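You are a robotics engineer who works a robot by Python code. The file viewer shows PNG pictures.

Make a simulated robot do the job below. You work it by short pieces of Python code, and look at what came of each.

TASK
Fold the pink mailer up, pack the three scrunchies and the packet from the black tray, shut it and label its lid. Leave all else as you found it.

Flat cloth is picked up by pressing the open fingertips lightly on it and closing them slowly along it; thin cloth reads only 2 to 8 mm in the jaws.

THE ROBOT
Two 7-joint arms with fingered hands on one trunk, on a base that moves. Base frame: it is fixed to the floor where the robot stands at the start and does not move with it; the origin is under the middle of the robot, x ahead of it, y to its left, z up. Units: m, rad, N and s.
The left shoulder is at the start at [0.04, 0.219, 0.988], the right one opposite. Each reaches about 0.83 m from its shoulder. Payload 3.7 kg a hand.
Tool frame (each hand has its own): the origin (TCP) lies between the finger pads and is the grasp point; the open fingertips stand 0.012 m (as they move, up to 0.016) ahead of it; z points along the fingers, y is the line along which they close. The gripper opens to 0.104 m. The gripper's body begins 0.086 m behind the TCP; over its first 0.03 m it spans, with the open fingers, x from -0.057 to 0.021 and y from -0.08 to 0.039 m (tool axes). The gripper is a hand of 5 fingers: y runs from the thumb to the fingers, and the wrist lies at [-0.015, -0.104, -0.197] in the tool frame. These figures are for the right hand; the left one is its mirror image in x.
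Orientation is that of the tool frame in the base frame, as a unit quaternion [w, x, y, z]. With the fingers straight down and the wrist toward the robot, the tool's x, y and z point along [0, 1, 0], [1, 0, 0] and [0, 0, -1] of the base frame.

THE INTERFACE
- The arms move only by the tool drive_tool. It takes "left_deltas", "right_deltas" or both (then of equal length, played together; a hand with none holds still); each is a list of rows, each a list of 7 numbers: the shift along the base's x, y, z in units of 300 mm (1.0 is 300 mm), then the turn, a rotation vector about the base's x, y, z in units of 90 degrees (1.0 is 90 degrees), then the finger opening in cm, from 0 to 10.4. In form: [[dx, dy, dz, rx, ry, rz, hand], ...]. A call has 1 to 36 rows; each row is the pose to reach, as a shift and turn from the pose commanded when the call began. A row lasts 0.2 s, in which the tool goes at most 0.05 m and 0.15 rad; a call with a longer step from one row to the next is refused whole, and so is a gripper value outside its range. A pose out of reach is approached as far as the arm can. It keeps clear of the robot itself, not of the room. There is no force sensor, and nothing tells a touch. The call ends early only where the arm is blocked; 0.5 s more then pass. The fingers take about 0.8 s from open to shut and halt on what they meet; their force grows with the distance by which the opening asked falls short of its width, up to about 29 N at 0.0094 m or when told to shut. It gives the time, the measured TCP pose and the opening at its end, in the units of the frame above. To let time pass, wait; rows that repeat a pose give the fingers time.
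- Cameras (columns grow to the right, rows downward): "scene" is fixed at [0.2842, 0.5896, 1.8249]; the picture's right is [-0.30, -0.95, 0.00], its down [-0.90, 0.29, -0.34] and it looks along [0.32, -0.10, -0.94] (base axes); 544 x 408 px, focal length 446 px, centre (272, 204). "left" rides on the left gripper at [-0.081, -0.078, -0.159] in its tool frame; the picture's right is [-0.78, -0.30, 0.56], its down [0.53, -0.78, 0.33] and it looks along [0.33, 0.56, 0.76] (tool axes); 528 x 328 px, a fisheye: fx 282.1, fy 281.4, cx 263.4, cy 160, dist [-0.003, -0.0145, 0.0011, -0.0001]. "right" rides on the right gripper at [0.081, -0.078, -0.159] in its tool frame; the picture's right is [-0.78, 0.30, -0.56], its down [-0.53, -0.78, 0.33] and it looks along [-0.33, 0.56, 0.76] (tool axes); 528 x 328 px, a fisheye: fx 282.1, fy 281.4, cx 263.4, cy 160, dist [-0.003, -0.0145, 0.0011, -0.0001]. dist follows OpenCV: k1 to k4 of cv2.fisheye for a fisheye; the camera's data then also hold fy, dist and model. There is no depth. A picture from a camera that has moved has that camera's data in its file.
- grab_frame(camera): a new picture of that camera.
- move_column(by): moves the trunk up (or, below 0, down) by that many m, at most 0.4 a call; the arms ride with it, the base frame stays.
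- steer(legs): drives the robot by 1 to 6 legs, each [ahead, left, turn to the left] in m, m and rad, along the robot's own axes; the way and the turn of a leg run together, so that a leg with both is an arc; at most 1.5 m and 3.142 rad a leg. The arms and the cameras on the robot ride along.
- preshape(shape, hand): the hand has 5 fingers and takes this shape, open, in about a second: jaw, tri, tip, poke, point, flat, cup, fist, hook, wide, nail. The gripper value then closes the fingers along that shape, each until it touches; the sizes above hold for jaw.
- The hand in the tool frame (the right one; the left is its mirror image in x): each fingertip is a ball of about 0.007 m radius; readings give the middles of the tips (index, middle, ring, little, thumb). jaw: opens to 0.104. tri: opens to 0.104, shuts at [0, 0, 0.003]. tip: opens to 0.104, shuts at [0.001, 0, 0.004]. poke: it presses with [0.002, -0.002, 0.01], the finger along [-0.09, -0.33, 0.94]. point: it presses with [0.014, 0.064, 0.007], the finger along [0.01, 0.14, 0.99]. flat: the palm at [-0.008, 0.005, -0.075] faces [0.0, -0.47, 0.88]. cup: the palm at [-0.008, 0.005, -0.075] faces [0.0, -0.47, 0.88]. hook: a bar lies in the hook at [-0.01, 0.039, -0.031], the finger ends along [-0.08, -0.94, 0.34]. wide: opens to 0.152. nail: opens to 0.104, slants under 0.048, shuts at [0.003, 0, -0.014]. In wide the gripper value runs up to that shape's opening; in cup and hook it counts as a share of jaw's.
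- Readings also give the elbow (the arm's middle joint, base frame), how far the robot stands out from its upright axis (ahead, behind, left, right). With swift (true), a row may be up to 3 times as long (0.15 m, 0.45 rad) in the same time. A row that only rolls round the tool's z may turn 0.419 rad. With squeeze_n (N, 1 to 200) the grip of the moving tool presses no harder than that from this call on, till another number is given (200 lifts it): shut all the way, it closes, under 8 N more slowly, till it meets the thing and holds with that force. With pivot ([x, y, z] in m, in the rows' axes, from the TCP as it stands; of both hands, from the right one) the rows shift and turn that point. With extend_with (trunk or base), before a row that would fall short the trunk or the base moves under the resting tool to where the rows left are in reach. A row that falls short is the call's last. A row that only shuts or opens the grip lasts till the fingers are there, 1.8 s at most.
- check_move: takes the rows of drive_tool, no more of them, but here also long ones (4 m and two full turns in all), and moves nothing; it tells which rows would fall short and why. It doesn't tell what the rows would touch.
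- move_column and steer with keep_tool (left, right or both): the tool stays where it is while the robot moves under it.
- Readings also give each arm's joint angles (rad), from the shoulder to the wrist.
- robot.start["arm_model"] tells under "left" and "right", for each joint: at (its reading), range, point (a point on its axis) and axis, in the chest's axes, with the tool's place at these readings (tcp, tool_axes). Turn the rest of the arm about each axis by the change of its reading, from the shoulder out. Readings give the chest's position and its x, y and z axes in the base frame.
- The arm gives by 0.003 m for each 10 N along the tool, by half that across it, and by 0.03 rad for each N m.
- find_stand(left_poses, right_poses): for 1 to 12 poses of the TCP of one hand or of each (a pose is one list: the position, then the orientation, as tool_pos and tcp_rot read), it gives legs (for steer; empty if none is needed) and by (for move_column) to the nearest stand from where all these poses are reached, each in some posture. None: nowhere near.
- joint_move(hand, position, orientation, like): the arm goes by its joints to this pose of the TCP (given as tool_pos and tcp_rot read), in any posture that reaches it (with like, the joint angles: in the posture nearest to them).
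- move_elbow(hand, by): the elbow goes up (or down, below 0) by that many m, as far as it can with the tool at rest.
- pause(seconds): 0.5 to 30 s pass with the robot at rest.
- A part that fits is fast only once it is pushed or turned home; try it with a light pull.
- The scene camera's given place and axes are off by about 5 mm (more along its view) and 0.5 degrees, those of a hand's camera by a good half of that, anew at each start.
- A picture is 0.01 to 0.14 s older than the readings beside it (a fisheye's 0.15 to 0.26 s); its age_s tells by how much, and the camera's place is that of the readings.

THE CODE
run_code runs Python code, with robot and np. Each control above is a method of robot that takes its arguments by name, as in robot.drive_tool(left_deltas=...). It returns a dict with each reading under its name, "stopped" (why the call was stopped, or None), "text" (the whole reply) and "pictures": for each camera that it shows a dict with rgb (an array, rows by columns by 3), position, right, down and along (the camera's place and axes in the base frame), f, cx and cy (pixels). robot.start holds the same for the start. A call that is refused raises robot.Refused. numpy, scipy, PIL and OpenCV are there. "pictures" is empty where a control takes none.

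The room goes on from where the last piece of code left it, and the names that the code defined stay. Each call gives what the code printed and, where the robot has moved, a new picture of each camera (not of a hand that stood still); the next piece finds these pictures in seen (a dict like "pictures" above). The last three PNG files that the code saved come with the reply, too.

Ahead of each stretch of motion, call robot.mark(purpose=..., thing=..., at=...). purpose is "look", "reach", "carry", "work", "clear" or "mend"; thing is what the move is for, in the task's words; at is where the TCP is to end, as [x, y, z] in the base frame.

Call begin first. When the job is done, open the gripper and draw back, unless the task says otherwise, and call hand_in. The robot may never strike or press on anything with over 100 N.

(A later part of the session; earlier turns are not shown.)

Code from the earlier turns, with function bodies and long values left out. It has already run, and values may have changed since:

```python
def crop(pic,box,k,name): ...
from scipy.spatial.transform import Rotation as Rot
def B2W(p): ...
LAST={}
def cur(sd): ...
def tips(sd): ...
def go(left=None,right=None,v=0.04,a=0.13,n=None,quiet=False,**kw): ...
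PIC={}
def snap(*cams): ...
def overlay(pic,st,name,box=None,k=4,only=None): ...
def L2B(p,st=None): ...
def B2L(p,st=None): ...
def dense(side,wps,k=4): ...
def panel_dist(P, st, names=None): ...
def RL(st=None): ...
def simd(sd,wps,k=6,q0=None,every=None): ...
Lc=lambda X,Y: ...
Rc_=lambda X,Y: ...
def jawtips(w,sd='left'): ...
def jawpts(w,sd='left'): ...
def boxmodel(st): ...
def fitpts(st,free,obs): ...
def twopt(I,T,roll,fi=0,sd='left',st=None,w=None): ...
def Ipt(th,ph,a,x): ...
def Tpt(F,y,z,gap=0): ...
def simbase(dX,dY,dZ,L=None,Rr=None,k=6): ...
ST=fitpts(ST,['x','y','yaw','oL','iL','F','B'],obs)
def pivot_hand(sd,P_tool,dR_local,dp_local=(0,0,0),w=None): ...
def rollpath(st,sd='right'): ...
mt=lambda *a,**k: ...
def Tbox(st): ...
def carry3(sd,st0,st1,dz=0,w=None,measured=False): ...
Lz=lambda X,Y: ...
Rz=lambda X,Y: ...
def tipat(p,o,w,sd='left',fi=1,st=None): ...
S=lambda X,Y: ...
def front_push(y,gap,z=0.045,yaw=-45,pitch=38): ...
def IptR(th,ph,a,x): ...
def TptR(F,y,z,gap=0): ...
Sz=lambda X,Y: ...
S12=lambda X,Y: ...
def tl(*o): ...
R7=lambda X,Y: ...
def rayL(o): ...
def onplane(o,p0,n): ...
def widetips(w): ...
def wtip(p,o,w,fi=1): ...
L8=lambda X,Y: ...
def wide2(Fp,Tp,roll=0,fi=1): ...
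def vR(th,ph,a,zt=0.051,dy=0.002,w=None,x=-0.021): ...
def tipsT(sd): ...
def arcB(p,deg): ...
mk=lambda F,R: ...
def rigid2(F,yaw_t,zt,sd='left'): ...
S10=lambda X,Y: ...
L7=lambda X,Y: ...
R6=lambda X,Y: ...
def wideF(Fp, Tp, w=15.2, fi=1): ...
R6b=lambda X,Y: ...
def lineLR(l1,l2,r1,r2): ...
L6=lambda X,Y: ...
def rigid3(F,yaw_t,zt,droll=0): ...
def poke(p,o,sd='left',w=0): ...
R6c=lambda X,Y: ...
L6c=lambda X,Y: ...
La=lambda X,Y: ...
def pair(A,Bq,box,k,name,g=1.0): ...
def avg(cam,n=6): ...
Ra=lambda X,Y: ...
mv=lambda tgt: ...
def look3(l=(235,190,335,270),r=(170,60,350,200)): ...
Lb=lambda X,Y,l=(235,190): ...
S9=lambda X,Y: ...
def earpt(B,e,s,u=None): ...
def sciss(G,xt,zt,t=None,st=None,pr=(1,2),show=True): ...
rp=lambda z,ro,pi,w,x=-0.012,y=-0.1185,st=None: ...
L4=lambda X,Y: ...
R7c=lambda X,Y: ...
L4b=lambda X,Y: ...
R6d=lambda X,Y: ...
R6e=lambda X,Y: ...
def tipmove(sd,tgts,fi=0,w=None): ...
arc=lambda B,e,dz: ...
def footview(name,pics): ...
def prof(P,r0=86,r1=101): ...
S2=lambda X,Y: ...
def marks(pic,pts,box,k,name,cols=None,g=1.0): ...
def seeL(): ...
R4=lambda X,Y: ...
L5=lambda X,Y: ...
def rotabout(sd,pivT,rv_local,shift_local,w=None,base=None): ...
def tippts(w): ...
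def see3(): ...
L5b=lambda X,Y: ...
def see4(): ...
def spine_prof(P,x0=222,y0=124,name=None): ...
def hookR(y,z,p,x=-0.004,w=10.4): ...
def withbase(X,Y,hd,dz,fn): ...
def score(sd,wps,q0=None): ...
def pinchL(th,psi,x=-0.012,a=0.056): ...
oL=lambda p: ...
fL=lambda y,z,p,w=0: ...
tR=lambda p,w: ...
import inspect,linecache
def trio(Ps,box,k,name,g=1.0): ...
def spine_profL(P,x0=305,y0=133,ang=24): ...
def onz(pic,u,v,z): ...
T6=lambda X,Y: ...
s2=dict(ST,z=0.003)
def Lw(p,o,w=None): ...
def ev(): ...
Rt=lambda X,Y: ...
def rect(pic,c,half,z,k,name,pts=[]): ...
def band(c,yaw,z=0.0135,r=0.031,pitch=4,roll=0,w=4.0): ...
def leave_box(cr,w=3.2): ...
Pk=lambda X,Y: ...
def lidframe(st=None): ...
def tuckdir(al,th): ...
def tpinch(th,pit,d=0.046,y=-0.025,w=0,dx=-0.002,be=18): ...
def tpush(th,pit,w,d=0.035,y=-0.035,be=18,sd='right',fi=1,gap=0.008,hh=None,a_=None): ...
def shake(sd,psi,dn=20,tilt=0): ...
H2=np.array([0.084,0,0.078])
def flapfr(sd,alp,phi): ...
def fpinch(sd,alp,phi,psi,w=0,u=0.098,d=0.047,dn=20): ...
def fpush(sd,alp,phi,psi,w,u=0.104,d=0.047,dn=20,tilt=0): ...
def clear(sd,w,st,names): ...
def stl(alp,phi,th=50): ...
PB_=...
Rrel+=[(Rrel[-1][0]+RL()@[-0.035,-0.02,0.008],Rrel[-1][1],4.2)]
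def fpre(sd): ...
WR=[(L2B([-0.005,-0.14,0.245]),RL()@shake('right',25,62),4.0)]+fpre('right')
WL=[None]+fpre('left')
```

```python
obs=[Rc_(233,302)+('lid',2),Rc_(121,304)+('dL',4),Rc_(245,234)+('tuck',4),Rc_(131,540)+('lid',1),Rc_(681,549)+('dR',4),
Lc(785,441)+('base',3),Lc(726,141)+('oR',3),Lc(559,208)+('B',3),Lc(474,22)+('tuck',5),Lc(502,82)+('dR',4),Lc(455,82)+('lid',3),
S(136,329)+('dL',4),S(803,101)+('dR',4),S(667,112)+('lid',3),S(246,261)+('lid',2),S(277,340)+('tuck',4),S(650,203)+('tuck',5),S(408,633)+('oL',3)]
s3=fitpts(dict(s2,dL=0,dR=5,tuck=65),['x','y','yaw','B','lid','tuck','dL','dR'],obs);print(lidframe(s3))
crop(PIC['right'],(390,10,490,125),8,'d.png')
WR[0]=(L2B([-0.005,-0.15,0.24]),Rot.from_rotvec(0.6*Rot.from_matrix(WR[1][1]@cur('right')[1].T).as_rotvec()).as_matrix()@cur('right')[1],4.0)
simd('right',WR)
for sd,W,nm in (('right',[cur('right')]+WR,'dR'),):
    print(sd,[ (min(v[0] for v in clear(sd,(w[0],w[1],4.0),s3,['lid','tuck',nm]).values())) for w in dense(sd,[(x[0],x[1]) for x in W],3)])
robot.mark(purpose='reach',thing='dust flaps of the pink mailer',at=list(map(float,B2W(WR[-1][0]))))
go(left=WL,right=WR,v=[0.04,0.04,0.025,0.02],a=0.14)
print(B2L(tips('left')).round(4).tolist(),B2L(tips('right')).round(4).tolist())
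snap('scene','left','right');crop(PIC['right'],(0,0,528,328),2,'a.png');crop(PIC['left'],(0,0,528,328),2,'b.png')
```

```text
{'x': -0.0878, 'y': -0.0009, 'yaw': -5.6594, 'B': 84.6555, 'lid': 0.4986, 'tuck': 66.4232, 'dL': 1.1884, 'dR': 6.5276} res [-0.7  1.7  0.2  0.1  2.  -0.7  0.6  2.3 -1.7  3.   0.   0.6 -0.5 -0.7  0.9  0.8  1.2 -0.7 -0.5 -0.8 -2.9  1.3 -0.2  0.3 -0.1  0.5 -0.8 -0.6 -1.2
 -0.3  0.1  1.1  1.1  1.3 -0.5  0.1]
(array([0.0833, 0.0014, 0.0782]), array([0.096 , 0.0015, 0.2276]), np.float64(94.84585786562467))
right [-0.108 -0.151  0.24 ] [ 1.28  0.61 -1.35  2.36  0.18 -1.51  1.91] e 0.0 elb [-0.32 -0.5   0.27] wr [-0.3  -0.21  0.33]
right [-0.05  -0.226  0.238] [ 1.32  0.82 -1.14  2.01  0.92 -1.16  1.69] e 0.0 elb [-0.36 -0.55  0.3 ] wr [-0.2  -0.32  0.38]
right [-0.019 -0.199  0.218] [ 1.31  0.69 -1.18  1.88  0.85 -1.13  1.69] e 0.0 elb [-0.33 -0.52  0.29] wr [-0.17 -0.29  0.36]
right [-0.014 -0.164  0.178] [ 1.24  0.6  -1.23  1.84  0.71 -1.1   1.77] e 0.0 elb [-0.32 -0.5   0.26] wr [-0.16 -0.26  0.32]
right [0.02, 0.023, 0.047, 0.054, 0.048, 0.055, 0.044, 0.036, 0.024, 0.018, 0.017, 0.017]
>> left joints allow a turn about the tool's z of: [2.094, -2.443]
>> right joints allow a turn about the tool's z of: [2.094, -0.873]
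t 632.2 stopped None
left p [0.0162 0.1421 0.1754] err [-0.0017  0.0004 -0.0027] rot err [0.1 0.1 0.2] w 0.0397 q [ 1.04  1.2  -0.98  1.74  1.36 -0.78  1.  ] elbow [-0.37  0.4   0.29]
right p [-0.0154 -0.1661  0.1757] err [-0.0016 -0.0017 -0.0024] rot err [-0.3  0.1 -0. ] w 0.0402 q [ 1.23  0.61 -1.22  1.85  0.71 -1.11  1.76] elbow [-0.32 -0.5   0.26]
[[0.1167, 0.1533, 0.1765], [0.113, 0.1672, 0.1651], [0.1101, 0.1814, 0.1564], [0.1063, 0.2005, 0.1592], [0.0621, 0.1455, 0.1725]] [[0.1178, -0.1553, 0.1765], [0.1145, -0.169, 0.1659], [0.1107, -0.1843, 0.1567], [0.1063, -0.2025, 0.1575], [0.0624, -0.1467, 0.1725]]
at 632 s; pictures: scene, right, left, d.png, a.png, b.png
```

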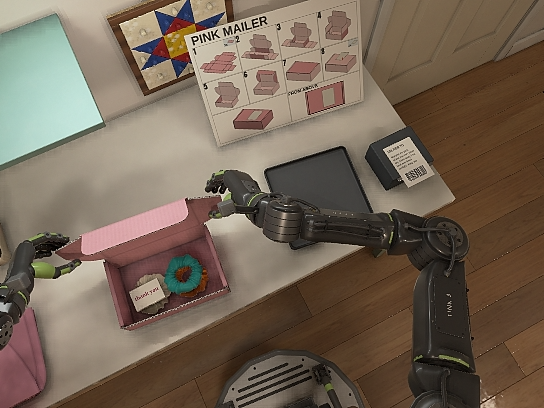

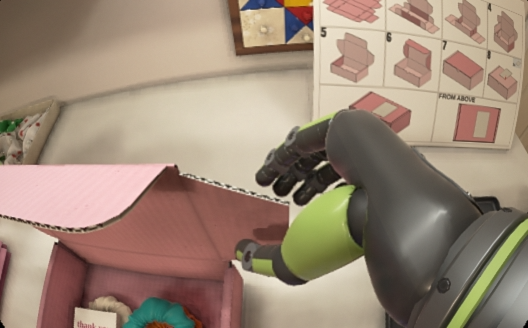

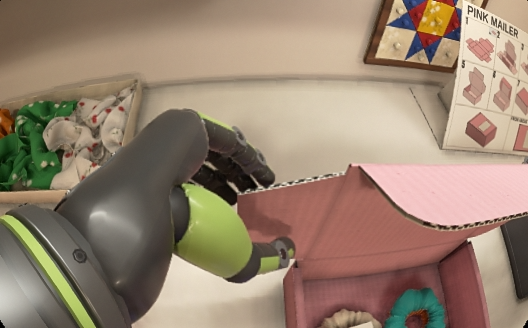

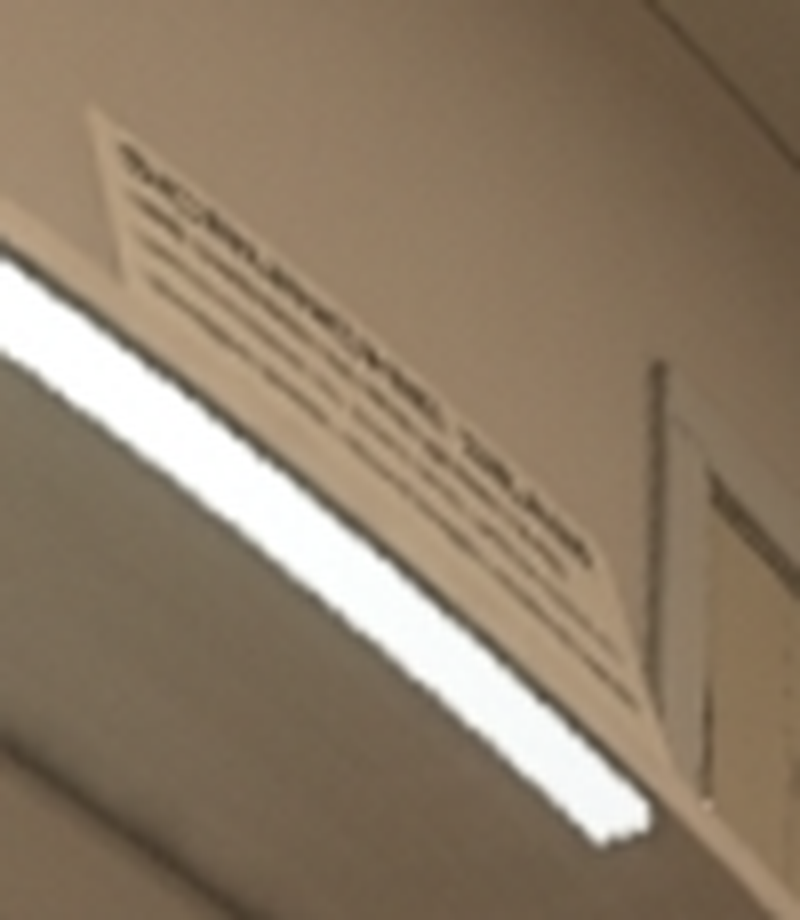

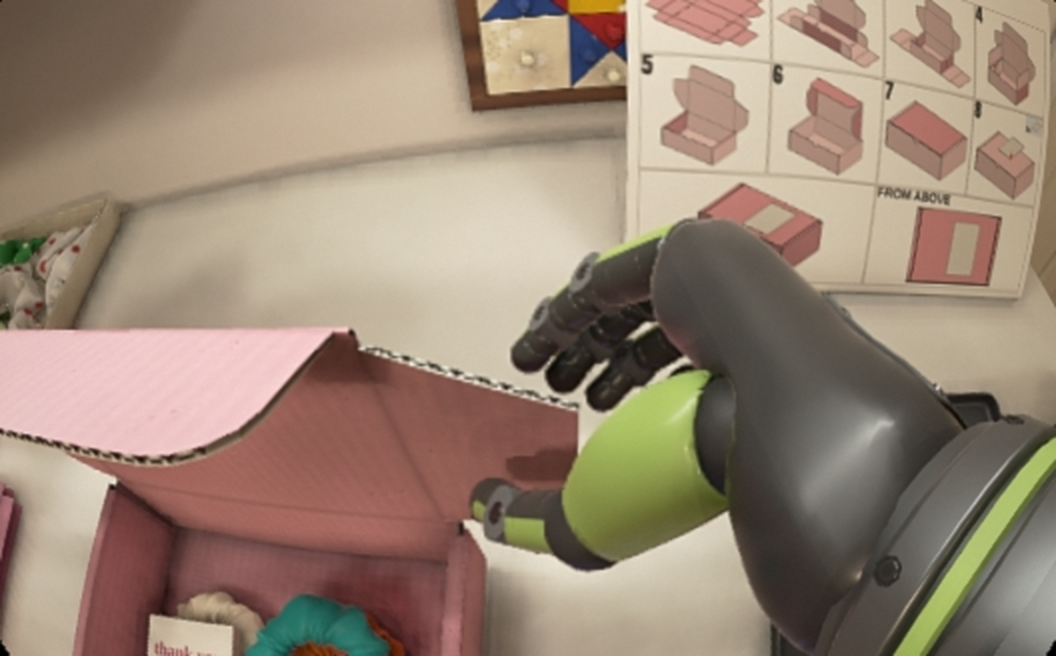

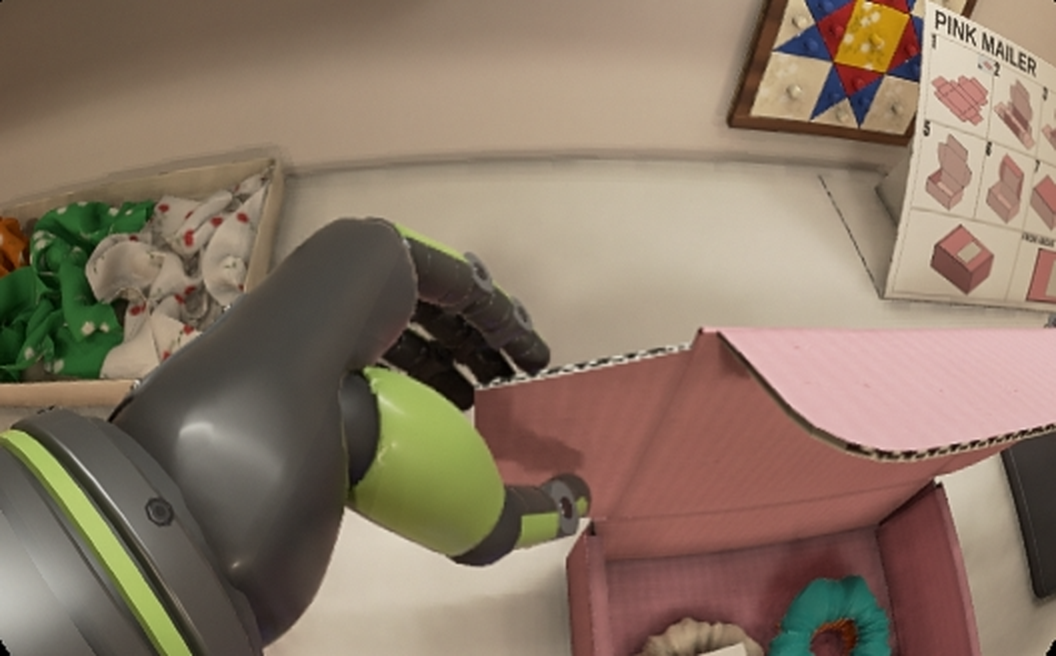

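```python
obs=[Rc_(352,331)+('lid',3),Rc_(577,407)+('dR',4),Rc_(455,522)+('lid',0),Rc_(170,459)+('tuck',5),Rc_(108,487)+('oL',2),
Lc(701,330)+('lid',2),Lc(475,390)+('dL',4),Lc(598,520)+('lid',1),Lc(893,456)+('tuck',4),Lc(942,484)+('oR',2)]
s4=fitpts(s3,['x','y','yaw','B','lid','tuck','dL','dR'],obs);print(lidframe(s4))
kw=dict(dn=50,u=0.098,d=0.044)
gl=fpinch('left',94.5,2,15,**kw);gr=fpinch('right',94.5,6,17,**kw)
robot.mark(purpose='work',thing='dust flaps of the pink mailer: fold them in',at=list(map(float,B2W(fpinch('right',91,60,45,**kw)[0]))))
go(left=[(gl[0],gl[1],2.0),gl,gl],right=[(gr[0],gr[1],2.0),gr,gr],n=[1,2,1],squeeze_n=4,quiet=True)
print(B2L(tips('left')).round(4).tolist(),B2L(tips('right')).round(4).tolist(),LAST['left_width'],LAST['right_width'])
A_=[(94,20,27),(93,38,38),(92,56,48)]
go(left=[fpinch('left',a,f,p,**kw) for a,f,p in A_],right=[fpinch('right',a,f,p,**kw) for a,f,p in A_],n=[2,2,2],a=0.12)
print(B2L(tips('left')).round(4).tolist(),B2L(tips('right')).round(4).tolist())
snap('scene','left','right')
def see2(): crop(PIC['left'],(0,0,528,328),2,'a.png');crop(PIC['right'],(0,0,528,328),2,'b.png');crop(PIC['scene'],(20,170,320,388),4,'c.png')
see2()
```

```text
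{'x': -0.0909, 'y': -0.0035, 'yaw': -5.8852, 'B': 84.2787, 'lid': 1.3477, 'tuck': 63.3273, 'dL': 0.5172, 'dR': 6.2573} res [-1.9 -2.8  3.7  0.2 -5.1 -0.9 -3.6 -1.   1.4 -0.6  4.5 -0.6  0.5  0.   7.3  0.1 -1.1  1.6  1.   2.1]
(array([ 0.081 , -0.0018,  0.0781]), array([ 0.0924, -0.0018,  0.2277]), np.float64(94.3735998754578))
>> left joints allow a turn about the tool's z of: [2.094, -2.443]
>> right joints allow a turn about the tool's z of: [1.92, -1.047]
[[0.0984, 0.1493, 0.1782], [0.0961, 0.1616, 0.1673], [0.0919, 0.1754, 0.1595], [0.0845, 0.1954, 0.159], [0.0771, 0.1501, 0.1763]] [[0.093, -0.1483, 0.1787], [0.0903, -0.1618, 0.1674], [0.0874, -0.1753, 0.16], [0.0769, -0.1941, 0.1587], [0.0776, -0.1501, 0.1748]] 0.0115 0.0001
>> left joints allow a turn about the tool's z of: [1.222, -1.396]
>> right joints allow a turn about the tool's z of: [0.698, -6.283]
t 636.3 stopped None
left p [-0.0259  0.1283  0.1796] err [-0.0012  0.0022  0.0001] rot err [ 0.3 -0.   0.2] w 0.0068 q [ 0.98  1.16 -0.96  2.18  0.61 -1.3   2.06] elbow [-0.36  0.4   0.27]
right p [-0.0511 -0.1435  0.1795] err [ 0.0012 -0.0033 -0.    ] rot err [-0.  -0.1 -0.3] w 0.0001 q [ 1.23  0.32 -1.28  1.96  0.37 -1.83  2.37] elbow [-0.28 -0.42  0.25]
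[[0.0576, 0.1365, 0.1817], [0.0504, 0.147, 0.1693], [0.0422, 0.16, 0.1603], [0.0223, 0.168, 0.162], [0.0412, 0.1296, 0.1767]] [[0.0601, -0.1367, 0.1804], [0.0506, -0.1456, 0.1695], [0.039, -0.1561, 0.1615], [0.0224, -0.1663, 0.1609], [0.0471, -0.1295, 0.1773]]
at 636 s; pictures: scene, right, left, a.png, b.png, c.png
```

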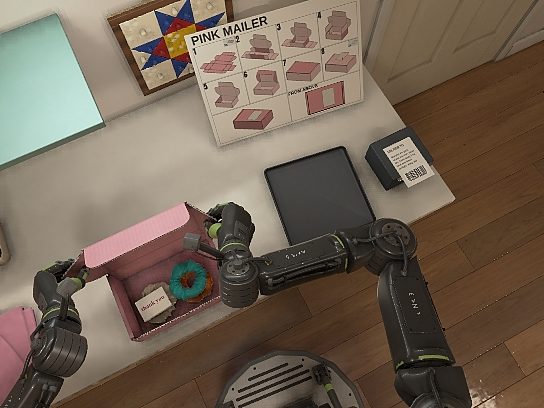

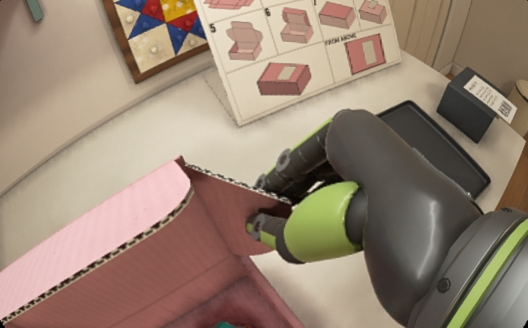

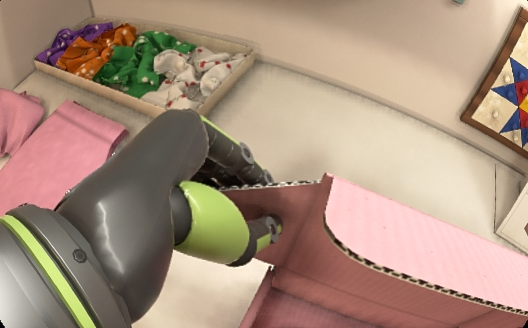

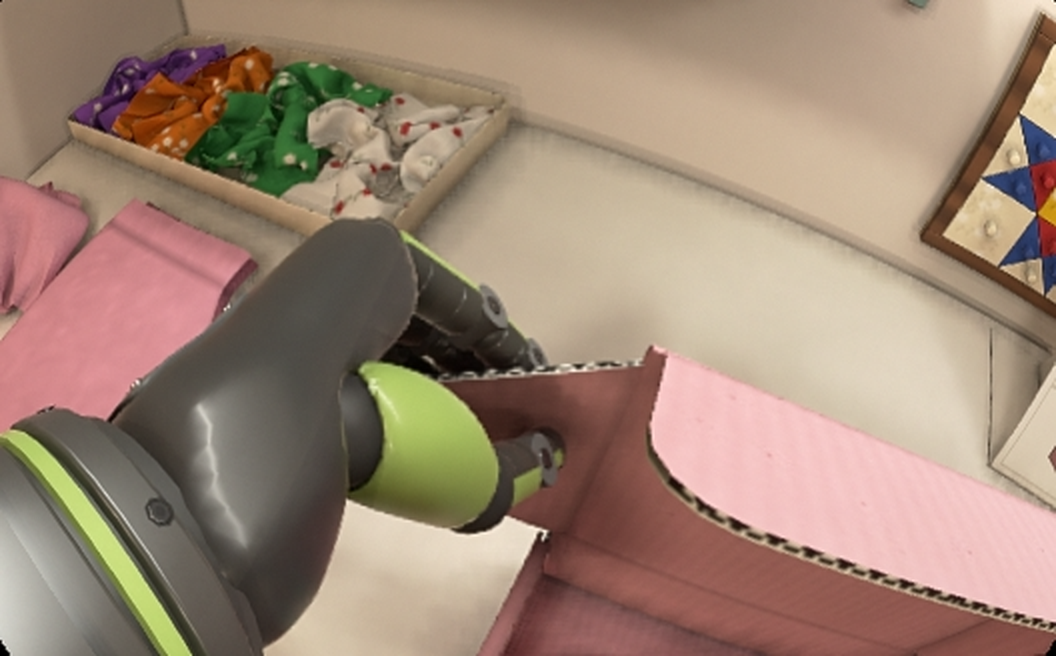

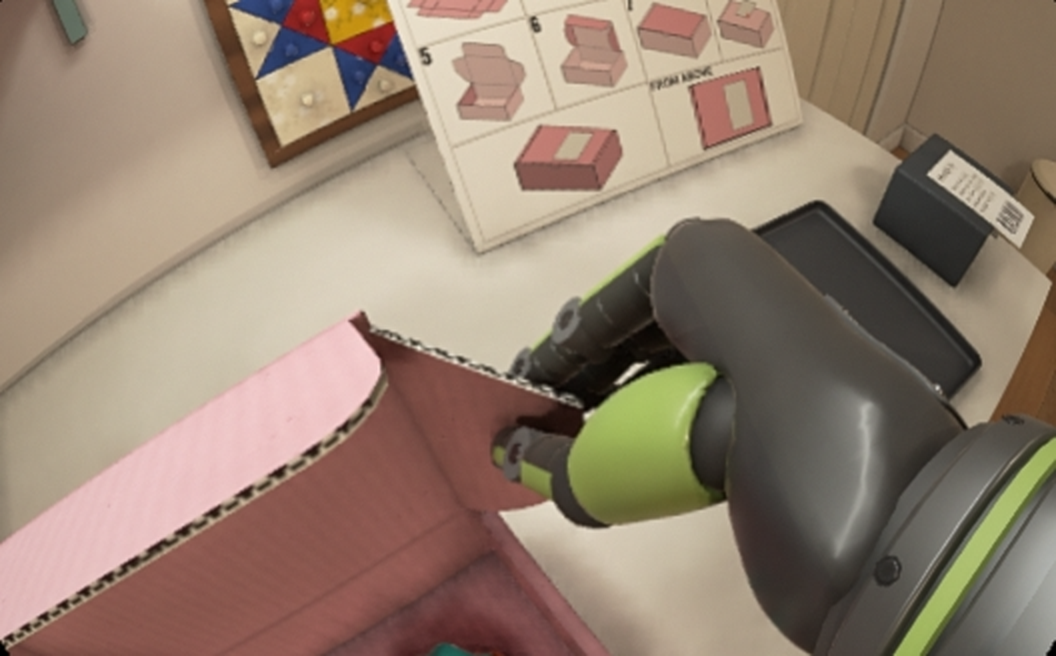

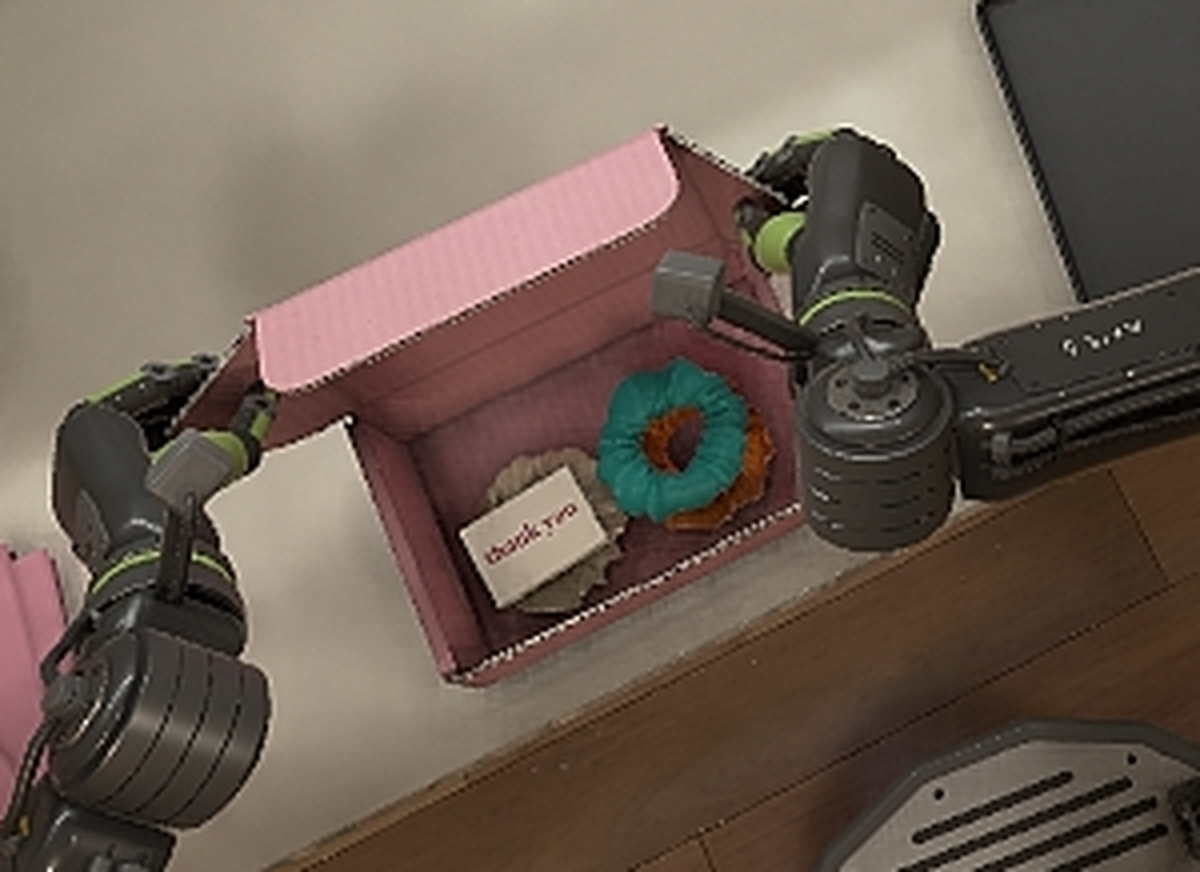

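```python
obs=[Rc_(362,313)+('lid',3),Rc_(582,405)+('dR',4),Rc_(470,510)+('lid',0),Rc_(358,418)+('tuck',5),
Lc(653,347)+('lid',2),Lc(552,533)+('lid',1),Lc(700,515)+('tuck',4),Lc(540,535)+('oL',2),
S(661,126)+('lid',3),S(250,318)+('lid',2),S(178,424)+('dL',4),S(300,390)+('tuck',4),S(660,218)+('tuck',5),S(447,678)+('oL',3),S(345,425)+('oL',2),S(478,688)+('base',3),S(412,442)+('base',2)]
s3=fitpts(dict(s3,dL=40,dR=50),['x','y','z','ry','yaw','B','lid','tuck','dL','dR'],obs);print(lidframe(s3))
s3=fitpts(dict(s3,z=0.003,ry=0),['x','y','yaw','B','lid','tuck','dL','dR'],obs);print(lidframe(s3))
overlay(PIC['scene'],s3,'a.png',(20,170,320,388),4,['lid','tuck','dL','dR','B','base','F','oL'])
print(boxmodel(s3)['base'].round(3))
for sd in ('left','right'):
    print(sd,B2L(tips(sd),s3).round(4).tolist())
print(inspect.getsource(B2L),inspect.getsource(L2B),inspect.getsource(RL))
```

```text
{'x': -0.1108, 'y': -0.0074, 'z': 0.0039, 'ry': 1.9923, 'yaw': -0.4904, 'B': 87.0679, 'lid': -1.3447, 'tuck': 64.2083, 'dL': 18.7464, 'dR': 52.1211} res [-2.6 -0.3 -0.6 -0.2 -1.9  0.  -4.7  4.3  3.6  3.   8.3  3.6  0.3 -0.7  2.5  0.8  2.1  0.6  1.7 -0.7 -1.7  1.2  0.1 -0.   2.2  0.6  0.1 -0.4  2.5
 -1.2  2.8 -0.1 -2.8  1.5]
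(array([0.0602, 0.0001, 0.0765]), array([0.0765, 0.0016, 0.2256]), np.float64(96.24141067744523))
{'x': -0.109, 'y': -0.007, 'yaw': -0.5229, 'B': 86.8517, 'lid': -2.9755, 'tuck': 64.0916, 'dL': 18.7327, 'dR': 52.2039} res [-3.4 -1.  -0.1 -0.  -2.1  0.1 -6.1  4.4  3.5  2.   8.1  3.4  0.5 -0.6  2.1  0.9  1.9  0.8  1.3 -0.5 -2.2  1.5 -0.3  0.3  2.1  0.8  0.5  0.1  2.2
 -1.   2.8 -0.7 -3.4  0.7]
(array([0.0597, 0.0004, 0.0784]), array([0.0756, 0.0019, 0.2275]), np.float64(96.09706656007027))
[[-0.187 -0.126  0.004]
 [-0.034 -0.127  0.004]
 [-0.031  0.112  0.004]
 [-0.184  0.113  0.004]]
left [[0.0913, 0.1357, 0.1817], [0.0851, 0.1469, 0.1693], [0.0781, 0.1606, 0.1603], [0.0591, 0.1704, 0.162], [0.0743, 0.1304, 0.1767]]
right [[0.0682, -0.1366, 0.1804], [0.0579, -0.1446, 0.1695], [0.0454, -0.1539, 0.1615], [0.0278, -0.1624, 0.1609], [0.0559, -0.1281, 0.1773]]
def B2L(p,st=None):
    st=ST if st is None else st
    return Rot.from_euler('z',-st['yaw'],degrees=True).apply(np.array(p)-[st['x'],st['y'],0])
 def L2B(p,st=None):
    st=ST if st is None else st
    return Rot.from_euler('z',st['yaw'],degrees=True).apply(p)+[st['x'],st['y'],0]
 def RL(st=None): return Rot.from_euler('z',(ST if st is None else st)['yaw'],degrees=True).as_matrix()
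at 636 s; pictures: a.png
```

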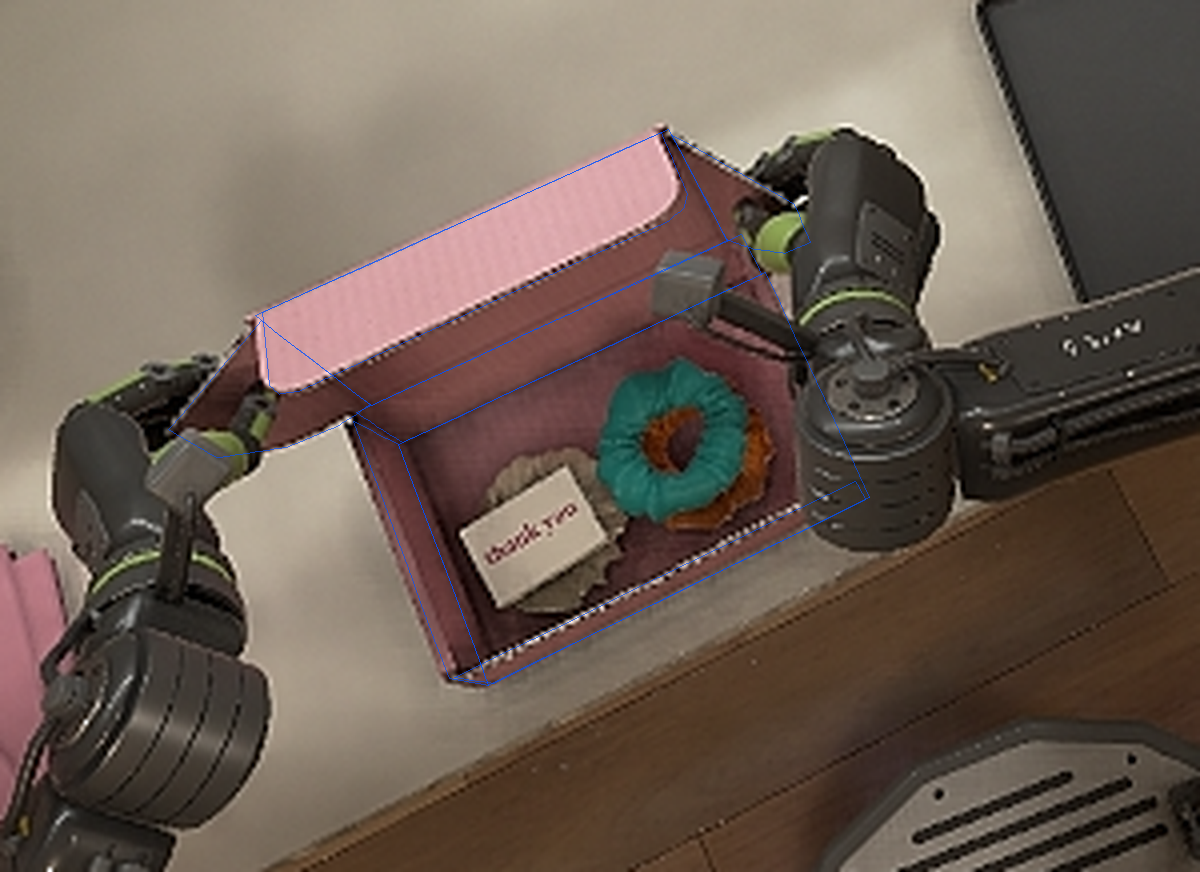

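```python
ST.update(x=-0.1095,y=-0.007,yaw=-0.6,B=85,lid=-1,tuck=65,dL=19,dR=52);s2=dict(ST,z=0.003)
H2=np.array([0.082,0,0.078])
cl=cur('left');print(B2L(cl[0]))
kwl=dict(dn=50,u=0.099,d=0.042)
g0=fpinch('left',96,16,30,w=2.6,**kwl);g1=fpinch('left',96,16,30,w=0,**kwl)
print(B2L(g0[0]),clear('left',g0,dict(s2,dL=14),['dL','lid','tuck']))
robot.mark(purpose='mend',thing='left dust flap of the pink mailer: grip it further out',at=list(map(float,B2W(g1[0]))))
go(left=[(cl[0]+RL()@[0.002,0.002,0],cl[1],2.4),g0],n=[2,3],quiet=True)
go(left=[g1],n=[1],squeeze_n=6,quiet=True)
go(left=[g1],n=[1],quiet=True)
print(B2L(tips('left')).round(4).tolist(),LAST['left_width'],B2L(tips('right')).round(4).tolist(),LAST['right_width'])
snap('scene','left','right');see2()
```

```text
[0.0833 0.134  0.1795]
[0.0799 0.15   0.18  ] {'dL': (0.006, 14), 'lid': (0.036, 28), 'tuck': (0.05, 31)}
>> left joints allow a turn about the tool's z of: [0.698, -1.745]
>> left joints allow a turn about the tool's z of: [0.698, -1.745]
>> left joints allow a turn about the tool's z of: [0.698, -1.745]
[[0.0883, 0.1476, 0.1804], [0.0864, 0.1604, 0.1706], [0.0839, 0.1783, 0.1614], [0.0623, 0.1881, 0.1613], [0.0751, 0.1457, 0.177]] 0.0007 [[0.0682, -0.1355, 0.1783], [0.0578, -0.1443, 0.1679], [0.0462, -0.1542, 0.1602], [0.0279, -0.1624, 0.1594], [0.0552, -0.1278, 0.1755]] 0.0003
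at 640 s; pictures: scene, left, a.png, b.png, c.png
```

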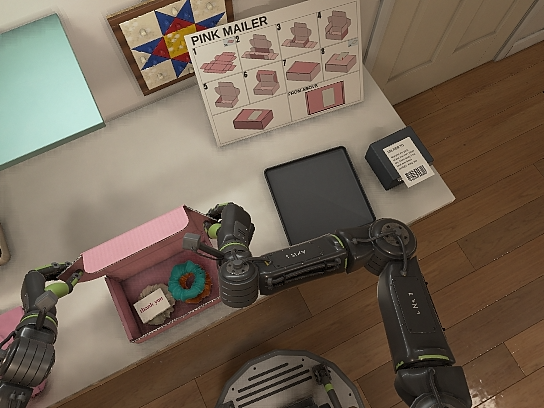

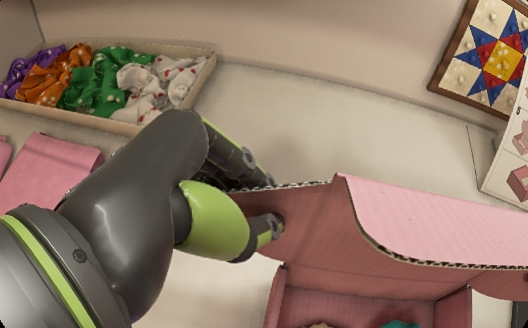

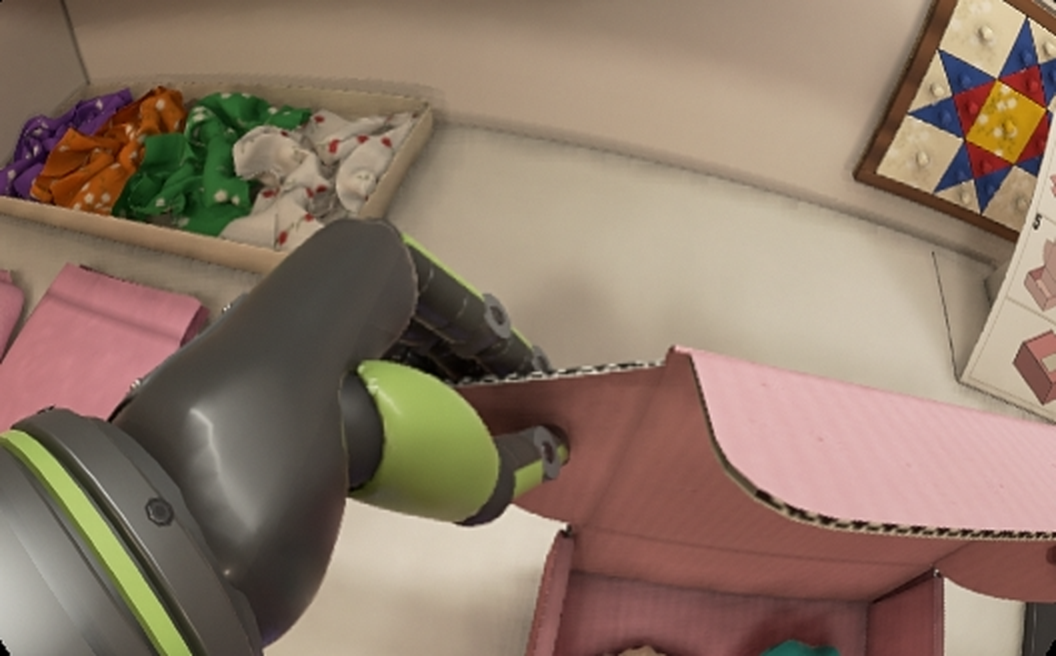

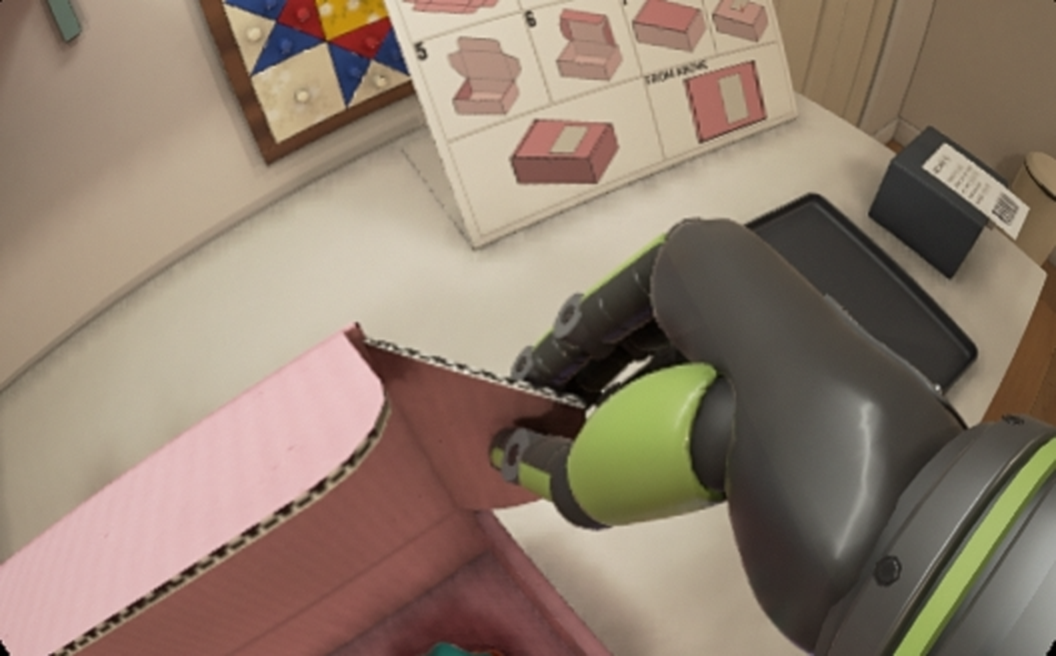

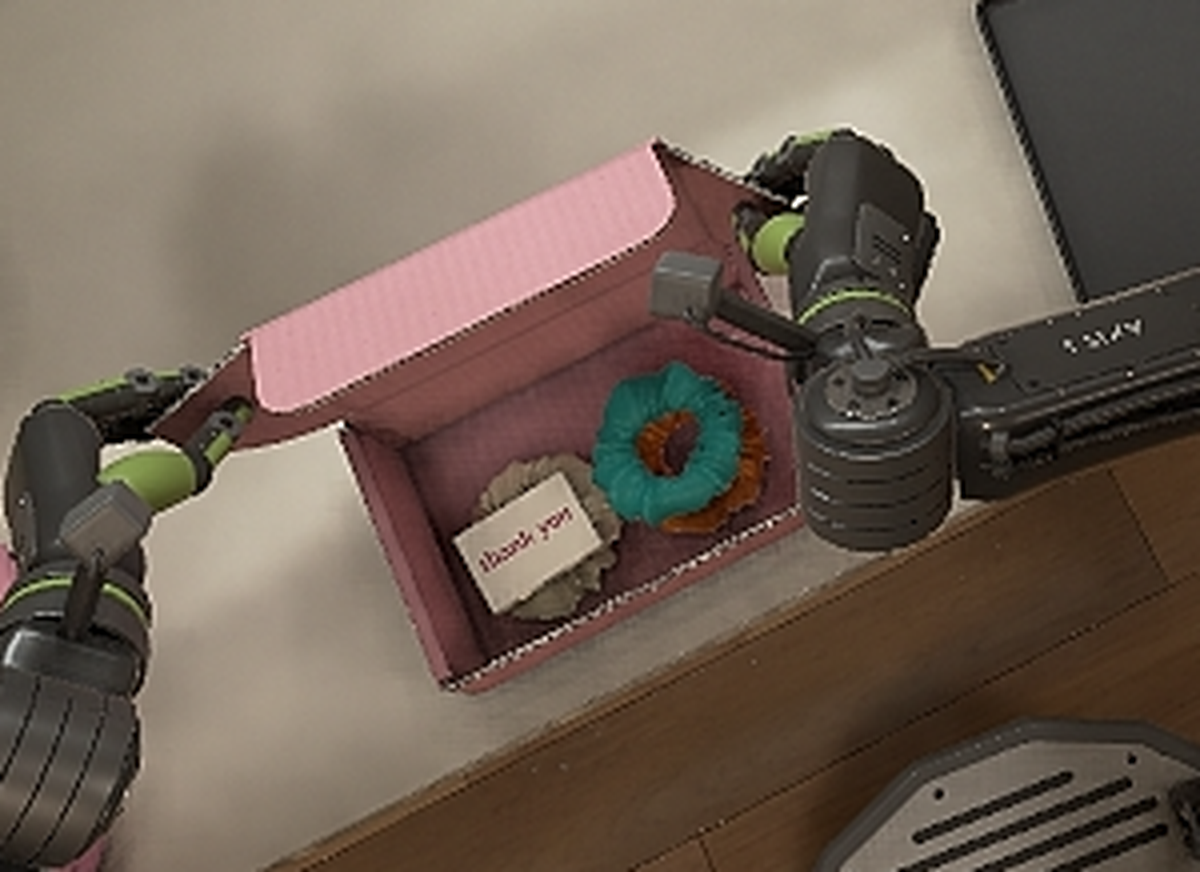

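```python
def arcpinch(sd,hx,phi,psi,d,z,hy=0.108,dn=50,w=0,tilt=0):
    sy=-1 if sd=='right' else 1;R=shake(sd,psi,dn,tilt);f=np.radians(phi)
    p=np.array([hx-d*np.sin(f),sy*(hy+d*np.cos(f)),z])
    return (L2B(p-R@[0,0,0.003]),RL()@R,w)
print(B2L(cur('left')[0]+cur('left')[1]@[0,0,0.003]),B2L(cur('right')[0]+cur('right')[1]@[0,0,0.003]))
W=[arcpinch('left',0.089,22,41,0.0405,0.1775),arcpinch('left',0.092,38,51,0.040,0.1775),arcpinch('left',0.095,54,58,0.040,0.1775)]
simd('left',W)
robot.mark(purpose='work',thing='left dust flap of the pink mailer: fold it in',at=list(map(float,B2W(W[-1][0]))))
go(left=W,n=[2,2,2],a=0.12,squeeze_n=10)
print(B2L(tips('left')).round(4).tolist(),LAST['left_width'],B2L(tips('right')).round(4).tolist(),LAST['right_width'])
snap('scene','left','right');see2()
```

```text
[0.0808 0.1484 0.1777] [ 0.0601 -0.1315  0.1772]
left [-0.035  0.139  0.18 ] [ 0.95  1.24 -0.94  2.2   0.65 -1.21  2.03] e 0.0 elb [-0.38  0.41  0.29] wr [-0.2   0.18  0.32]
left [-0.042  0.133  0.18 ] [ 0.96  1.14 -0.96  2.26  0.54 -1.48  2.21] e 0.0 elb [-0.36  0.39  0.27] wr [-0.22  0.14  0.32]
left [-0.047  0.125  0.18 ] [ 0.99  1.04 -0.98  2.27  0.48 -1.68  2.31] e 0.0 elb [-0.33  0.37  0.26] wr [-0.22  0.11  0.32]
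>> left joints allow a turn about the tool's z of: [1.571, -0.873]
t 641.1 stopped None
left p [-0.0493  0.1275  0.1802] err [-0.0022  0.0026  0.0004] rot err [ 0.3  0.1 -0.1] w 0.0011 q [ 1.01  1.04 -1.01  2.28  0.48 -1.68  2.31] elbow [-0.33  0.37  0.26]
[[0.0675, 0.1365, 0.1805], [0.0593, 0.1466, 0.1705], [0.0497, 0.1597, 0.1625], [0.0261, 0.1596, 0.1622], [0.0556, 0.1295, 0.178]] 0.0011 [[0.0682, -0.1382, 0.1801], [0.0575, -0.1457, 0.1698], [0.0458, -0.1537, 0.1615], [0.0283, -0.164, 0.1607], [0.0557, -0.1305, 0.1772]] 0.001
at 641 s; pictures: scene, left, a.png, b.png, c.png
```

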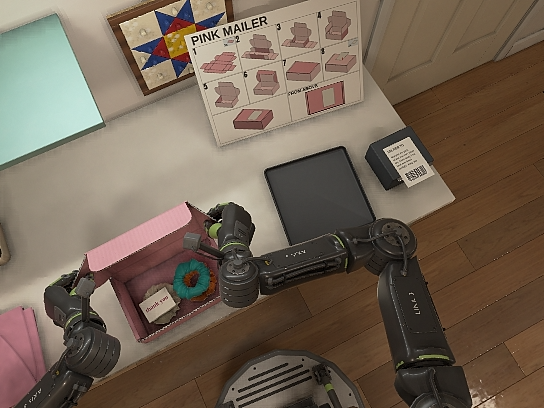

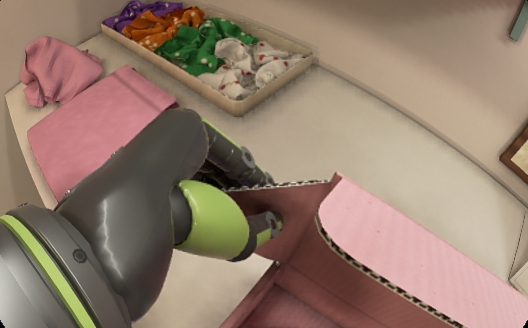

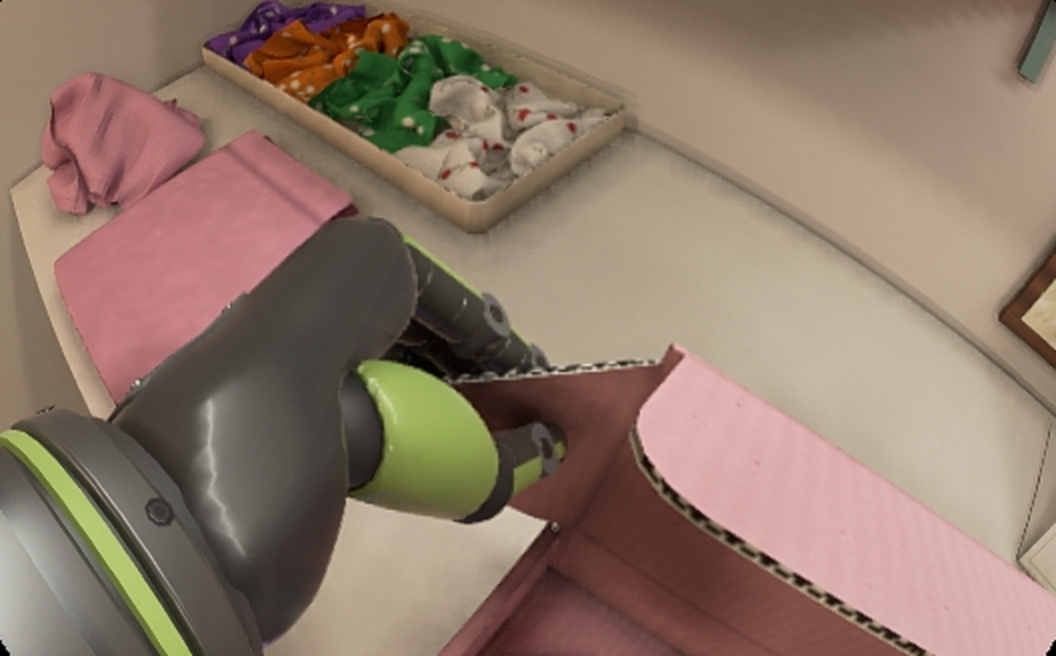

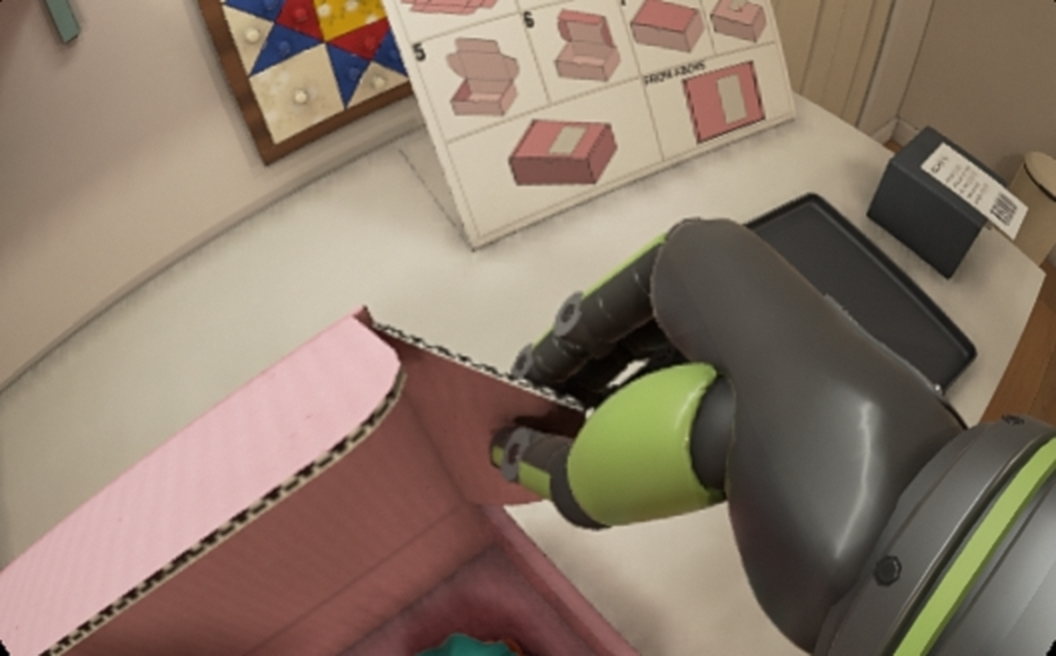

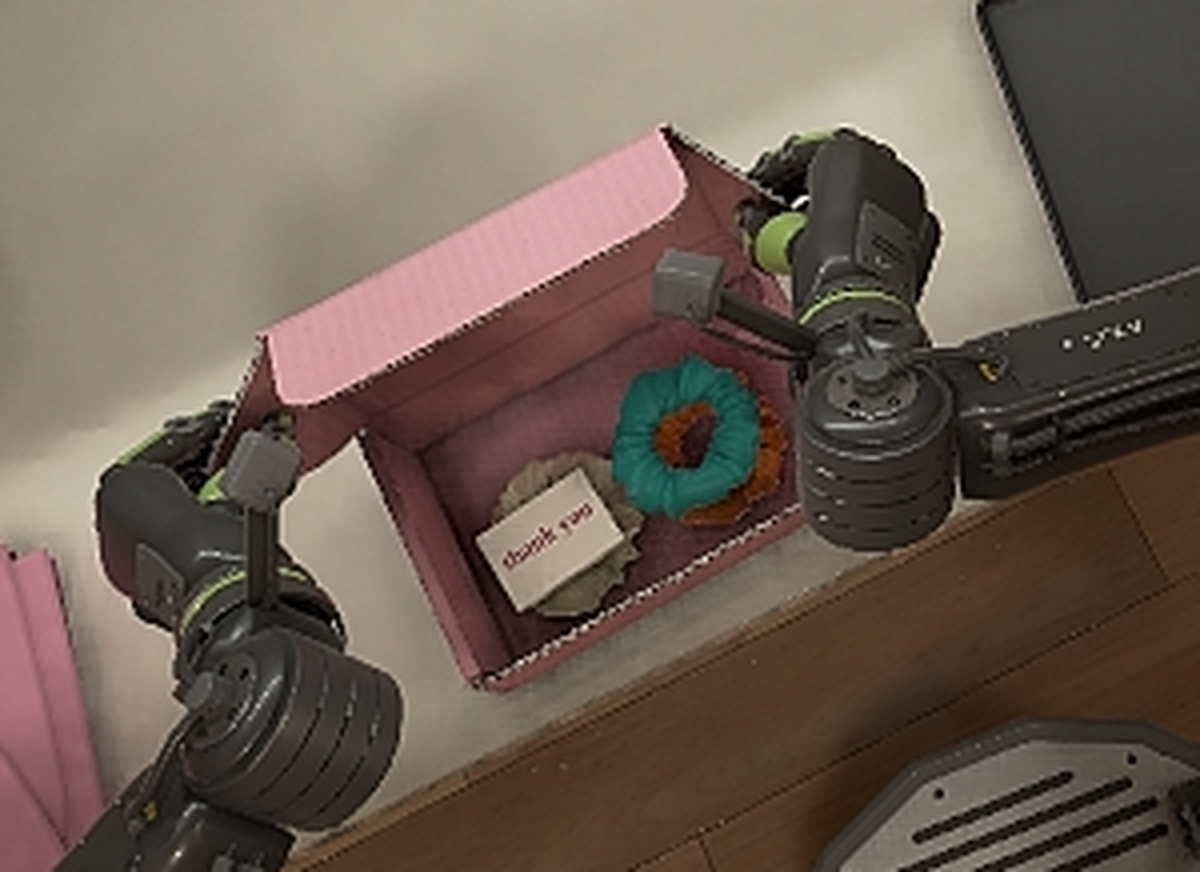

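```python
obs=[Rc_(365,307)+('lid',3),Rc_(585,407)+('dR',4),Rc_(475,503)+('lid',0),Rc_(372,411)+('tuck',5),
Lc(675,345)+('lid',2),Lc(562,527)+('lid',1),Lc(672,505)+('tuck',4),Lc(548,528)+('oL',2),
S(667,124)+('lid',3),S(264,333)+('lid',2),S(315,403)+('tuck',4),S(667,216)+('tuck',5),S(475,684)+('oL',3),S(358,435)+('oL',2),S(506,690)+('base',3),S(424,450)+('base',2),S(208,470)+('dL',4)]
s3=fitpts(dict(s2,dL=38,dR=55,ry=0),['x','y','yaw','B','lid','tuck','dL','dR'],obs);print(lidframe(s3))
s5=fitpts(s3,['x','y','z','ry','rx','yaw','B','lid','tuck','dL','dR'],obs)
for sd in ('left','right'):
    print(sd,B2L(tips(sd),s3).round(4).tolist())
def flapcoords(sd,st):
    M=boxmodel(st);pl=M['dL' if sd=='left' else 'dR'];U=pl[5]-pl[0];U/=np.linalg.norm(U);D=pl[3]-pl[0];D-=U*(D@U);D/=np.linalg.norm(D);N=np.cross(U,D)*(1 if sd=='right' else -1)
    T=tips(sd)-(pl[0]-0.002*U);return np.c_[T@U,T@D,T@N].round(4).tolist()
for sd in ('left','right'): print(sd,flapcoords(sd,s3))
```

```text
{'x': -0.1128, 'y': -0.0141, 'yaw': 3.0851, 'B': 88.7493, 'lid': -4.833, 'tuck': 63.9659, 'dL': 30.5969, 'dR': 58.3929} res [-1.8 -1.2  0.2  0.1 -2.4  0.8  0.3  0.2  2.3  2.6  6.2  4.6 -1.2 -3.2  3.1 -1.4  0.8  0.9  0.6  1.4  0.6  1.7  2.7  0.5  0.8  0.9  1.8  0.6  2.5
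  0.9 -3.8  2.5 -0.7  1.2]
(array([ 0.0747, -0.0021,  0.0785]), array([ 0.0906, -0.0011,  0.2276]), np.float64(96.07121518027172))
{'x': -0.1094, 'y': -0.0117, 'z': -0.0001, 'ry': -2.8121, 'rx': 0.5614, 'yaw': 3.2904, 'B': 88.1509, 'lid': -6.6337, 'tuck': 63.4413, 'dL': 31.2122, 'dR': 57.7059} res [-2.  -0.4 -0.1 -0.  -4.3  1.3  1.   0.1  1.9  1.7  5.1  3.2 -0.4 -2.5  1.4 -2.3  0.7  1.1  0.3  1.8  0.6  1.9  2.9  0.5  1.2  1.6  0.9  1.2  1.8
  0.3 -5.5  1.9 -0.9  1.8]
left [[0.0798, 0.1388, 0.1805], [0.0722, 0.1494, 0.1705], [0.0636, 0.163, 0.1625], [0.04, 0.1645, 0.1622], [0.0674, 0.1326, 0.178]]
right [[0.0629, -0.1354, 0.1801], [0.0517, -0.1422, 0.1698], [0.0395, -0.1494, 0.1615], [0.0213, -0.1585, 0.1607], [0.0509, -0.1269, 0.1772]]
left [[0.1016, 0.0312, 0.0078], [0.0909, 0.0436, 0.0076], [0.082, 0.0593, 0.0079], [0.0792, 0.0724, -0.0115], [0.0979, 0.0319, -0.0057]]
right [[0.0995, 0.0364, 0.0097], [0.088, 0.0485, 0.0103], [0.0784, 0.0619, 0.0105], [0.0758, 0.082, 0.0089], [0.0952, 0.0419, -0.0035]]
at 641 s; pictures: none, as the robot has not moved
```

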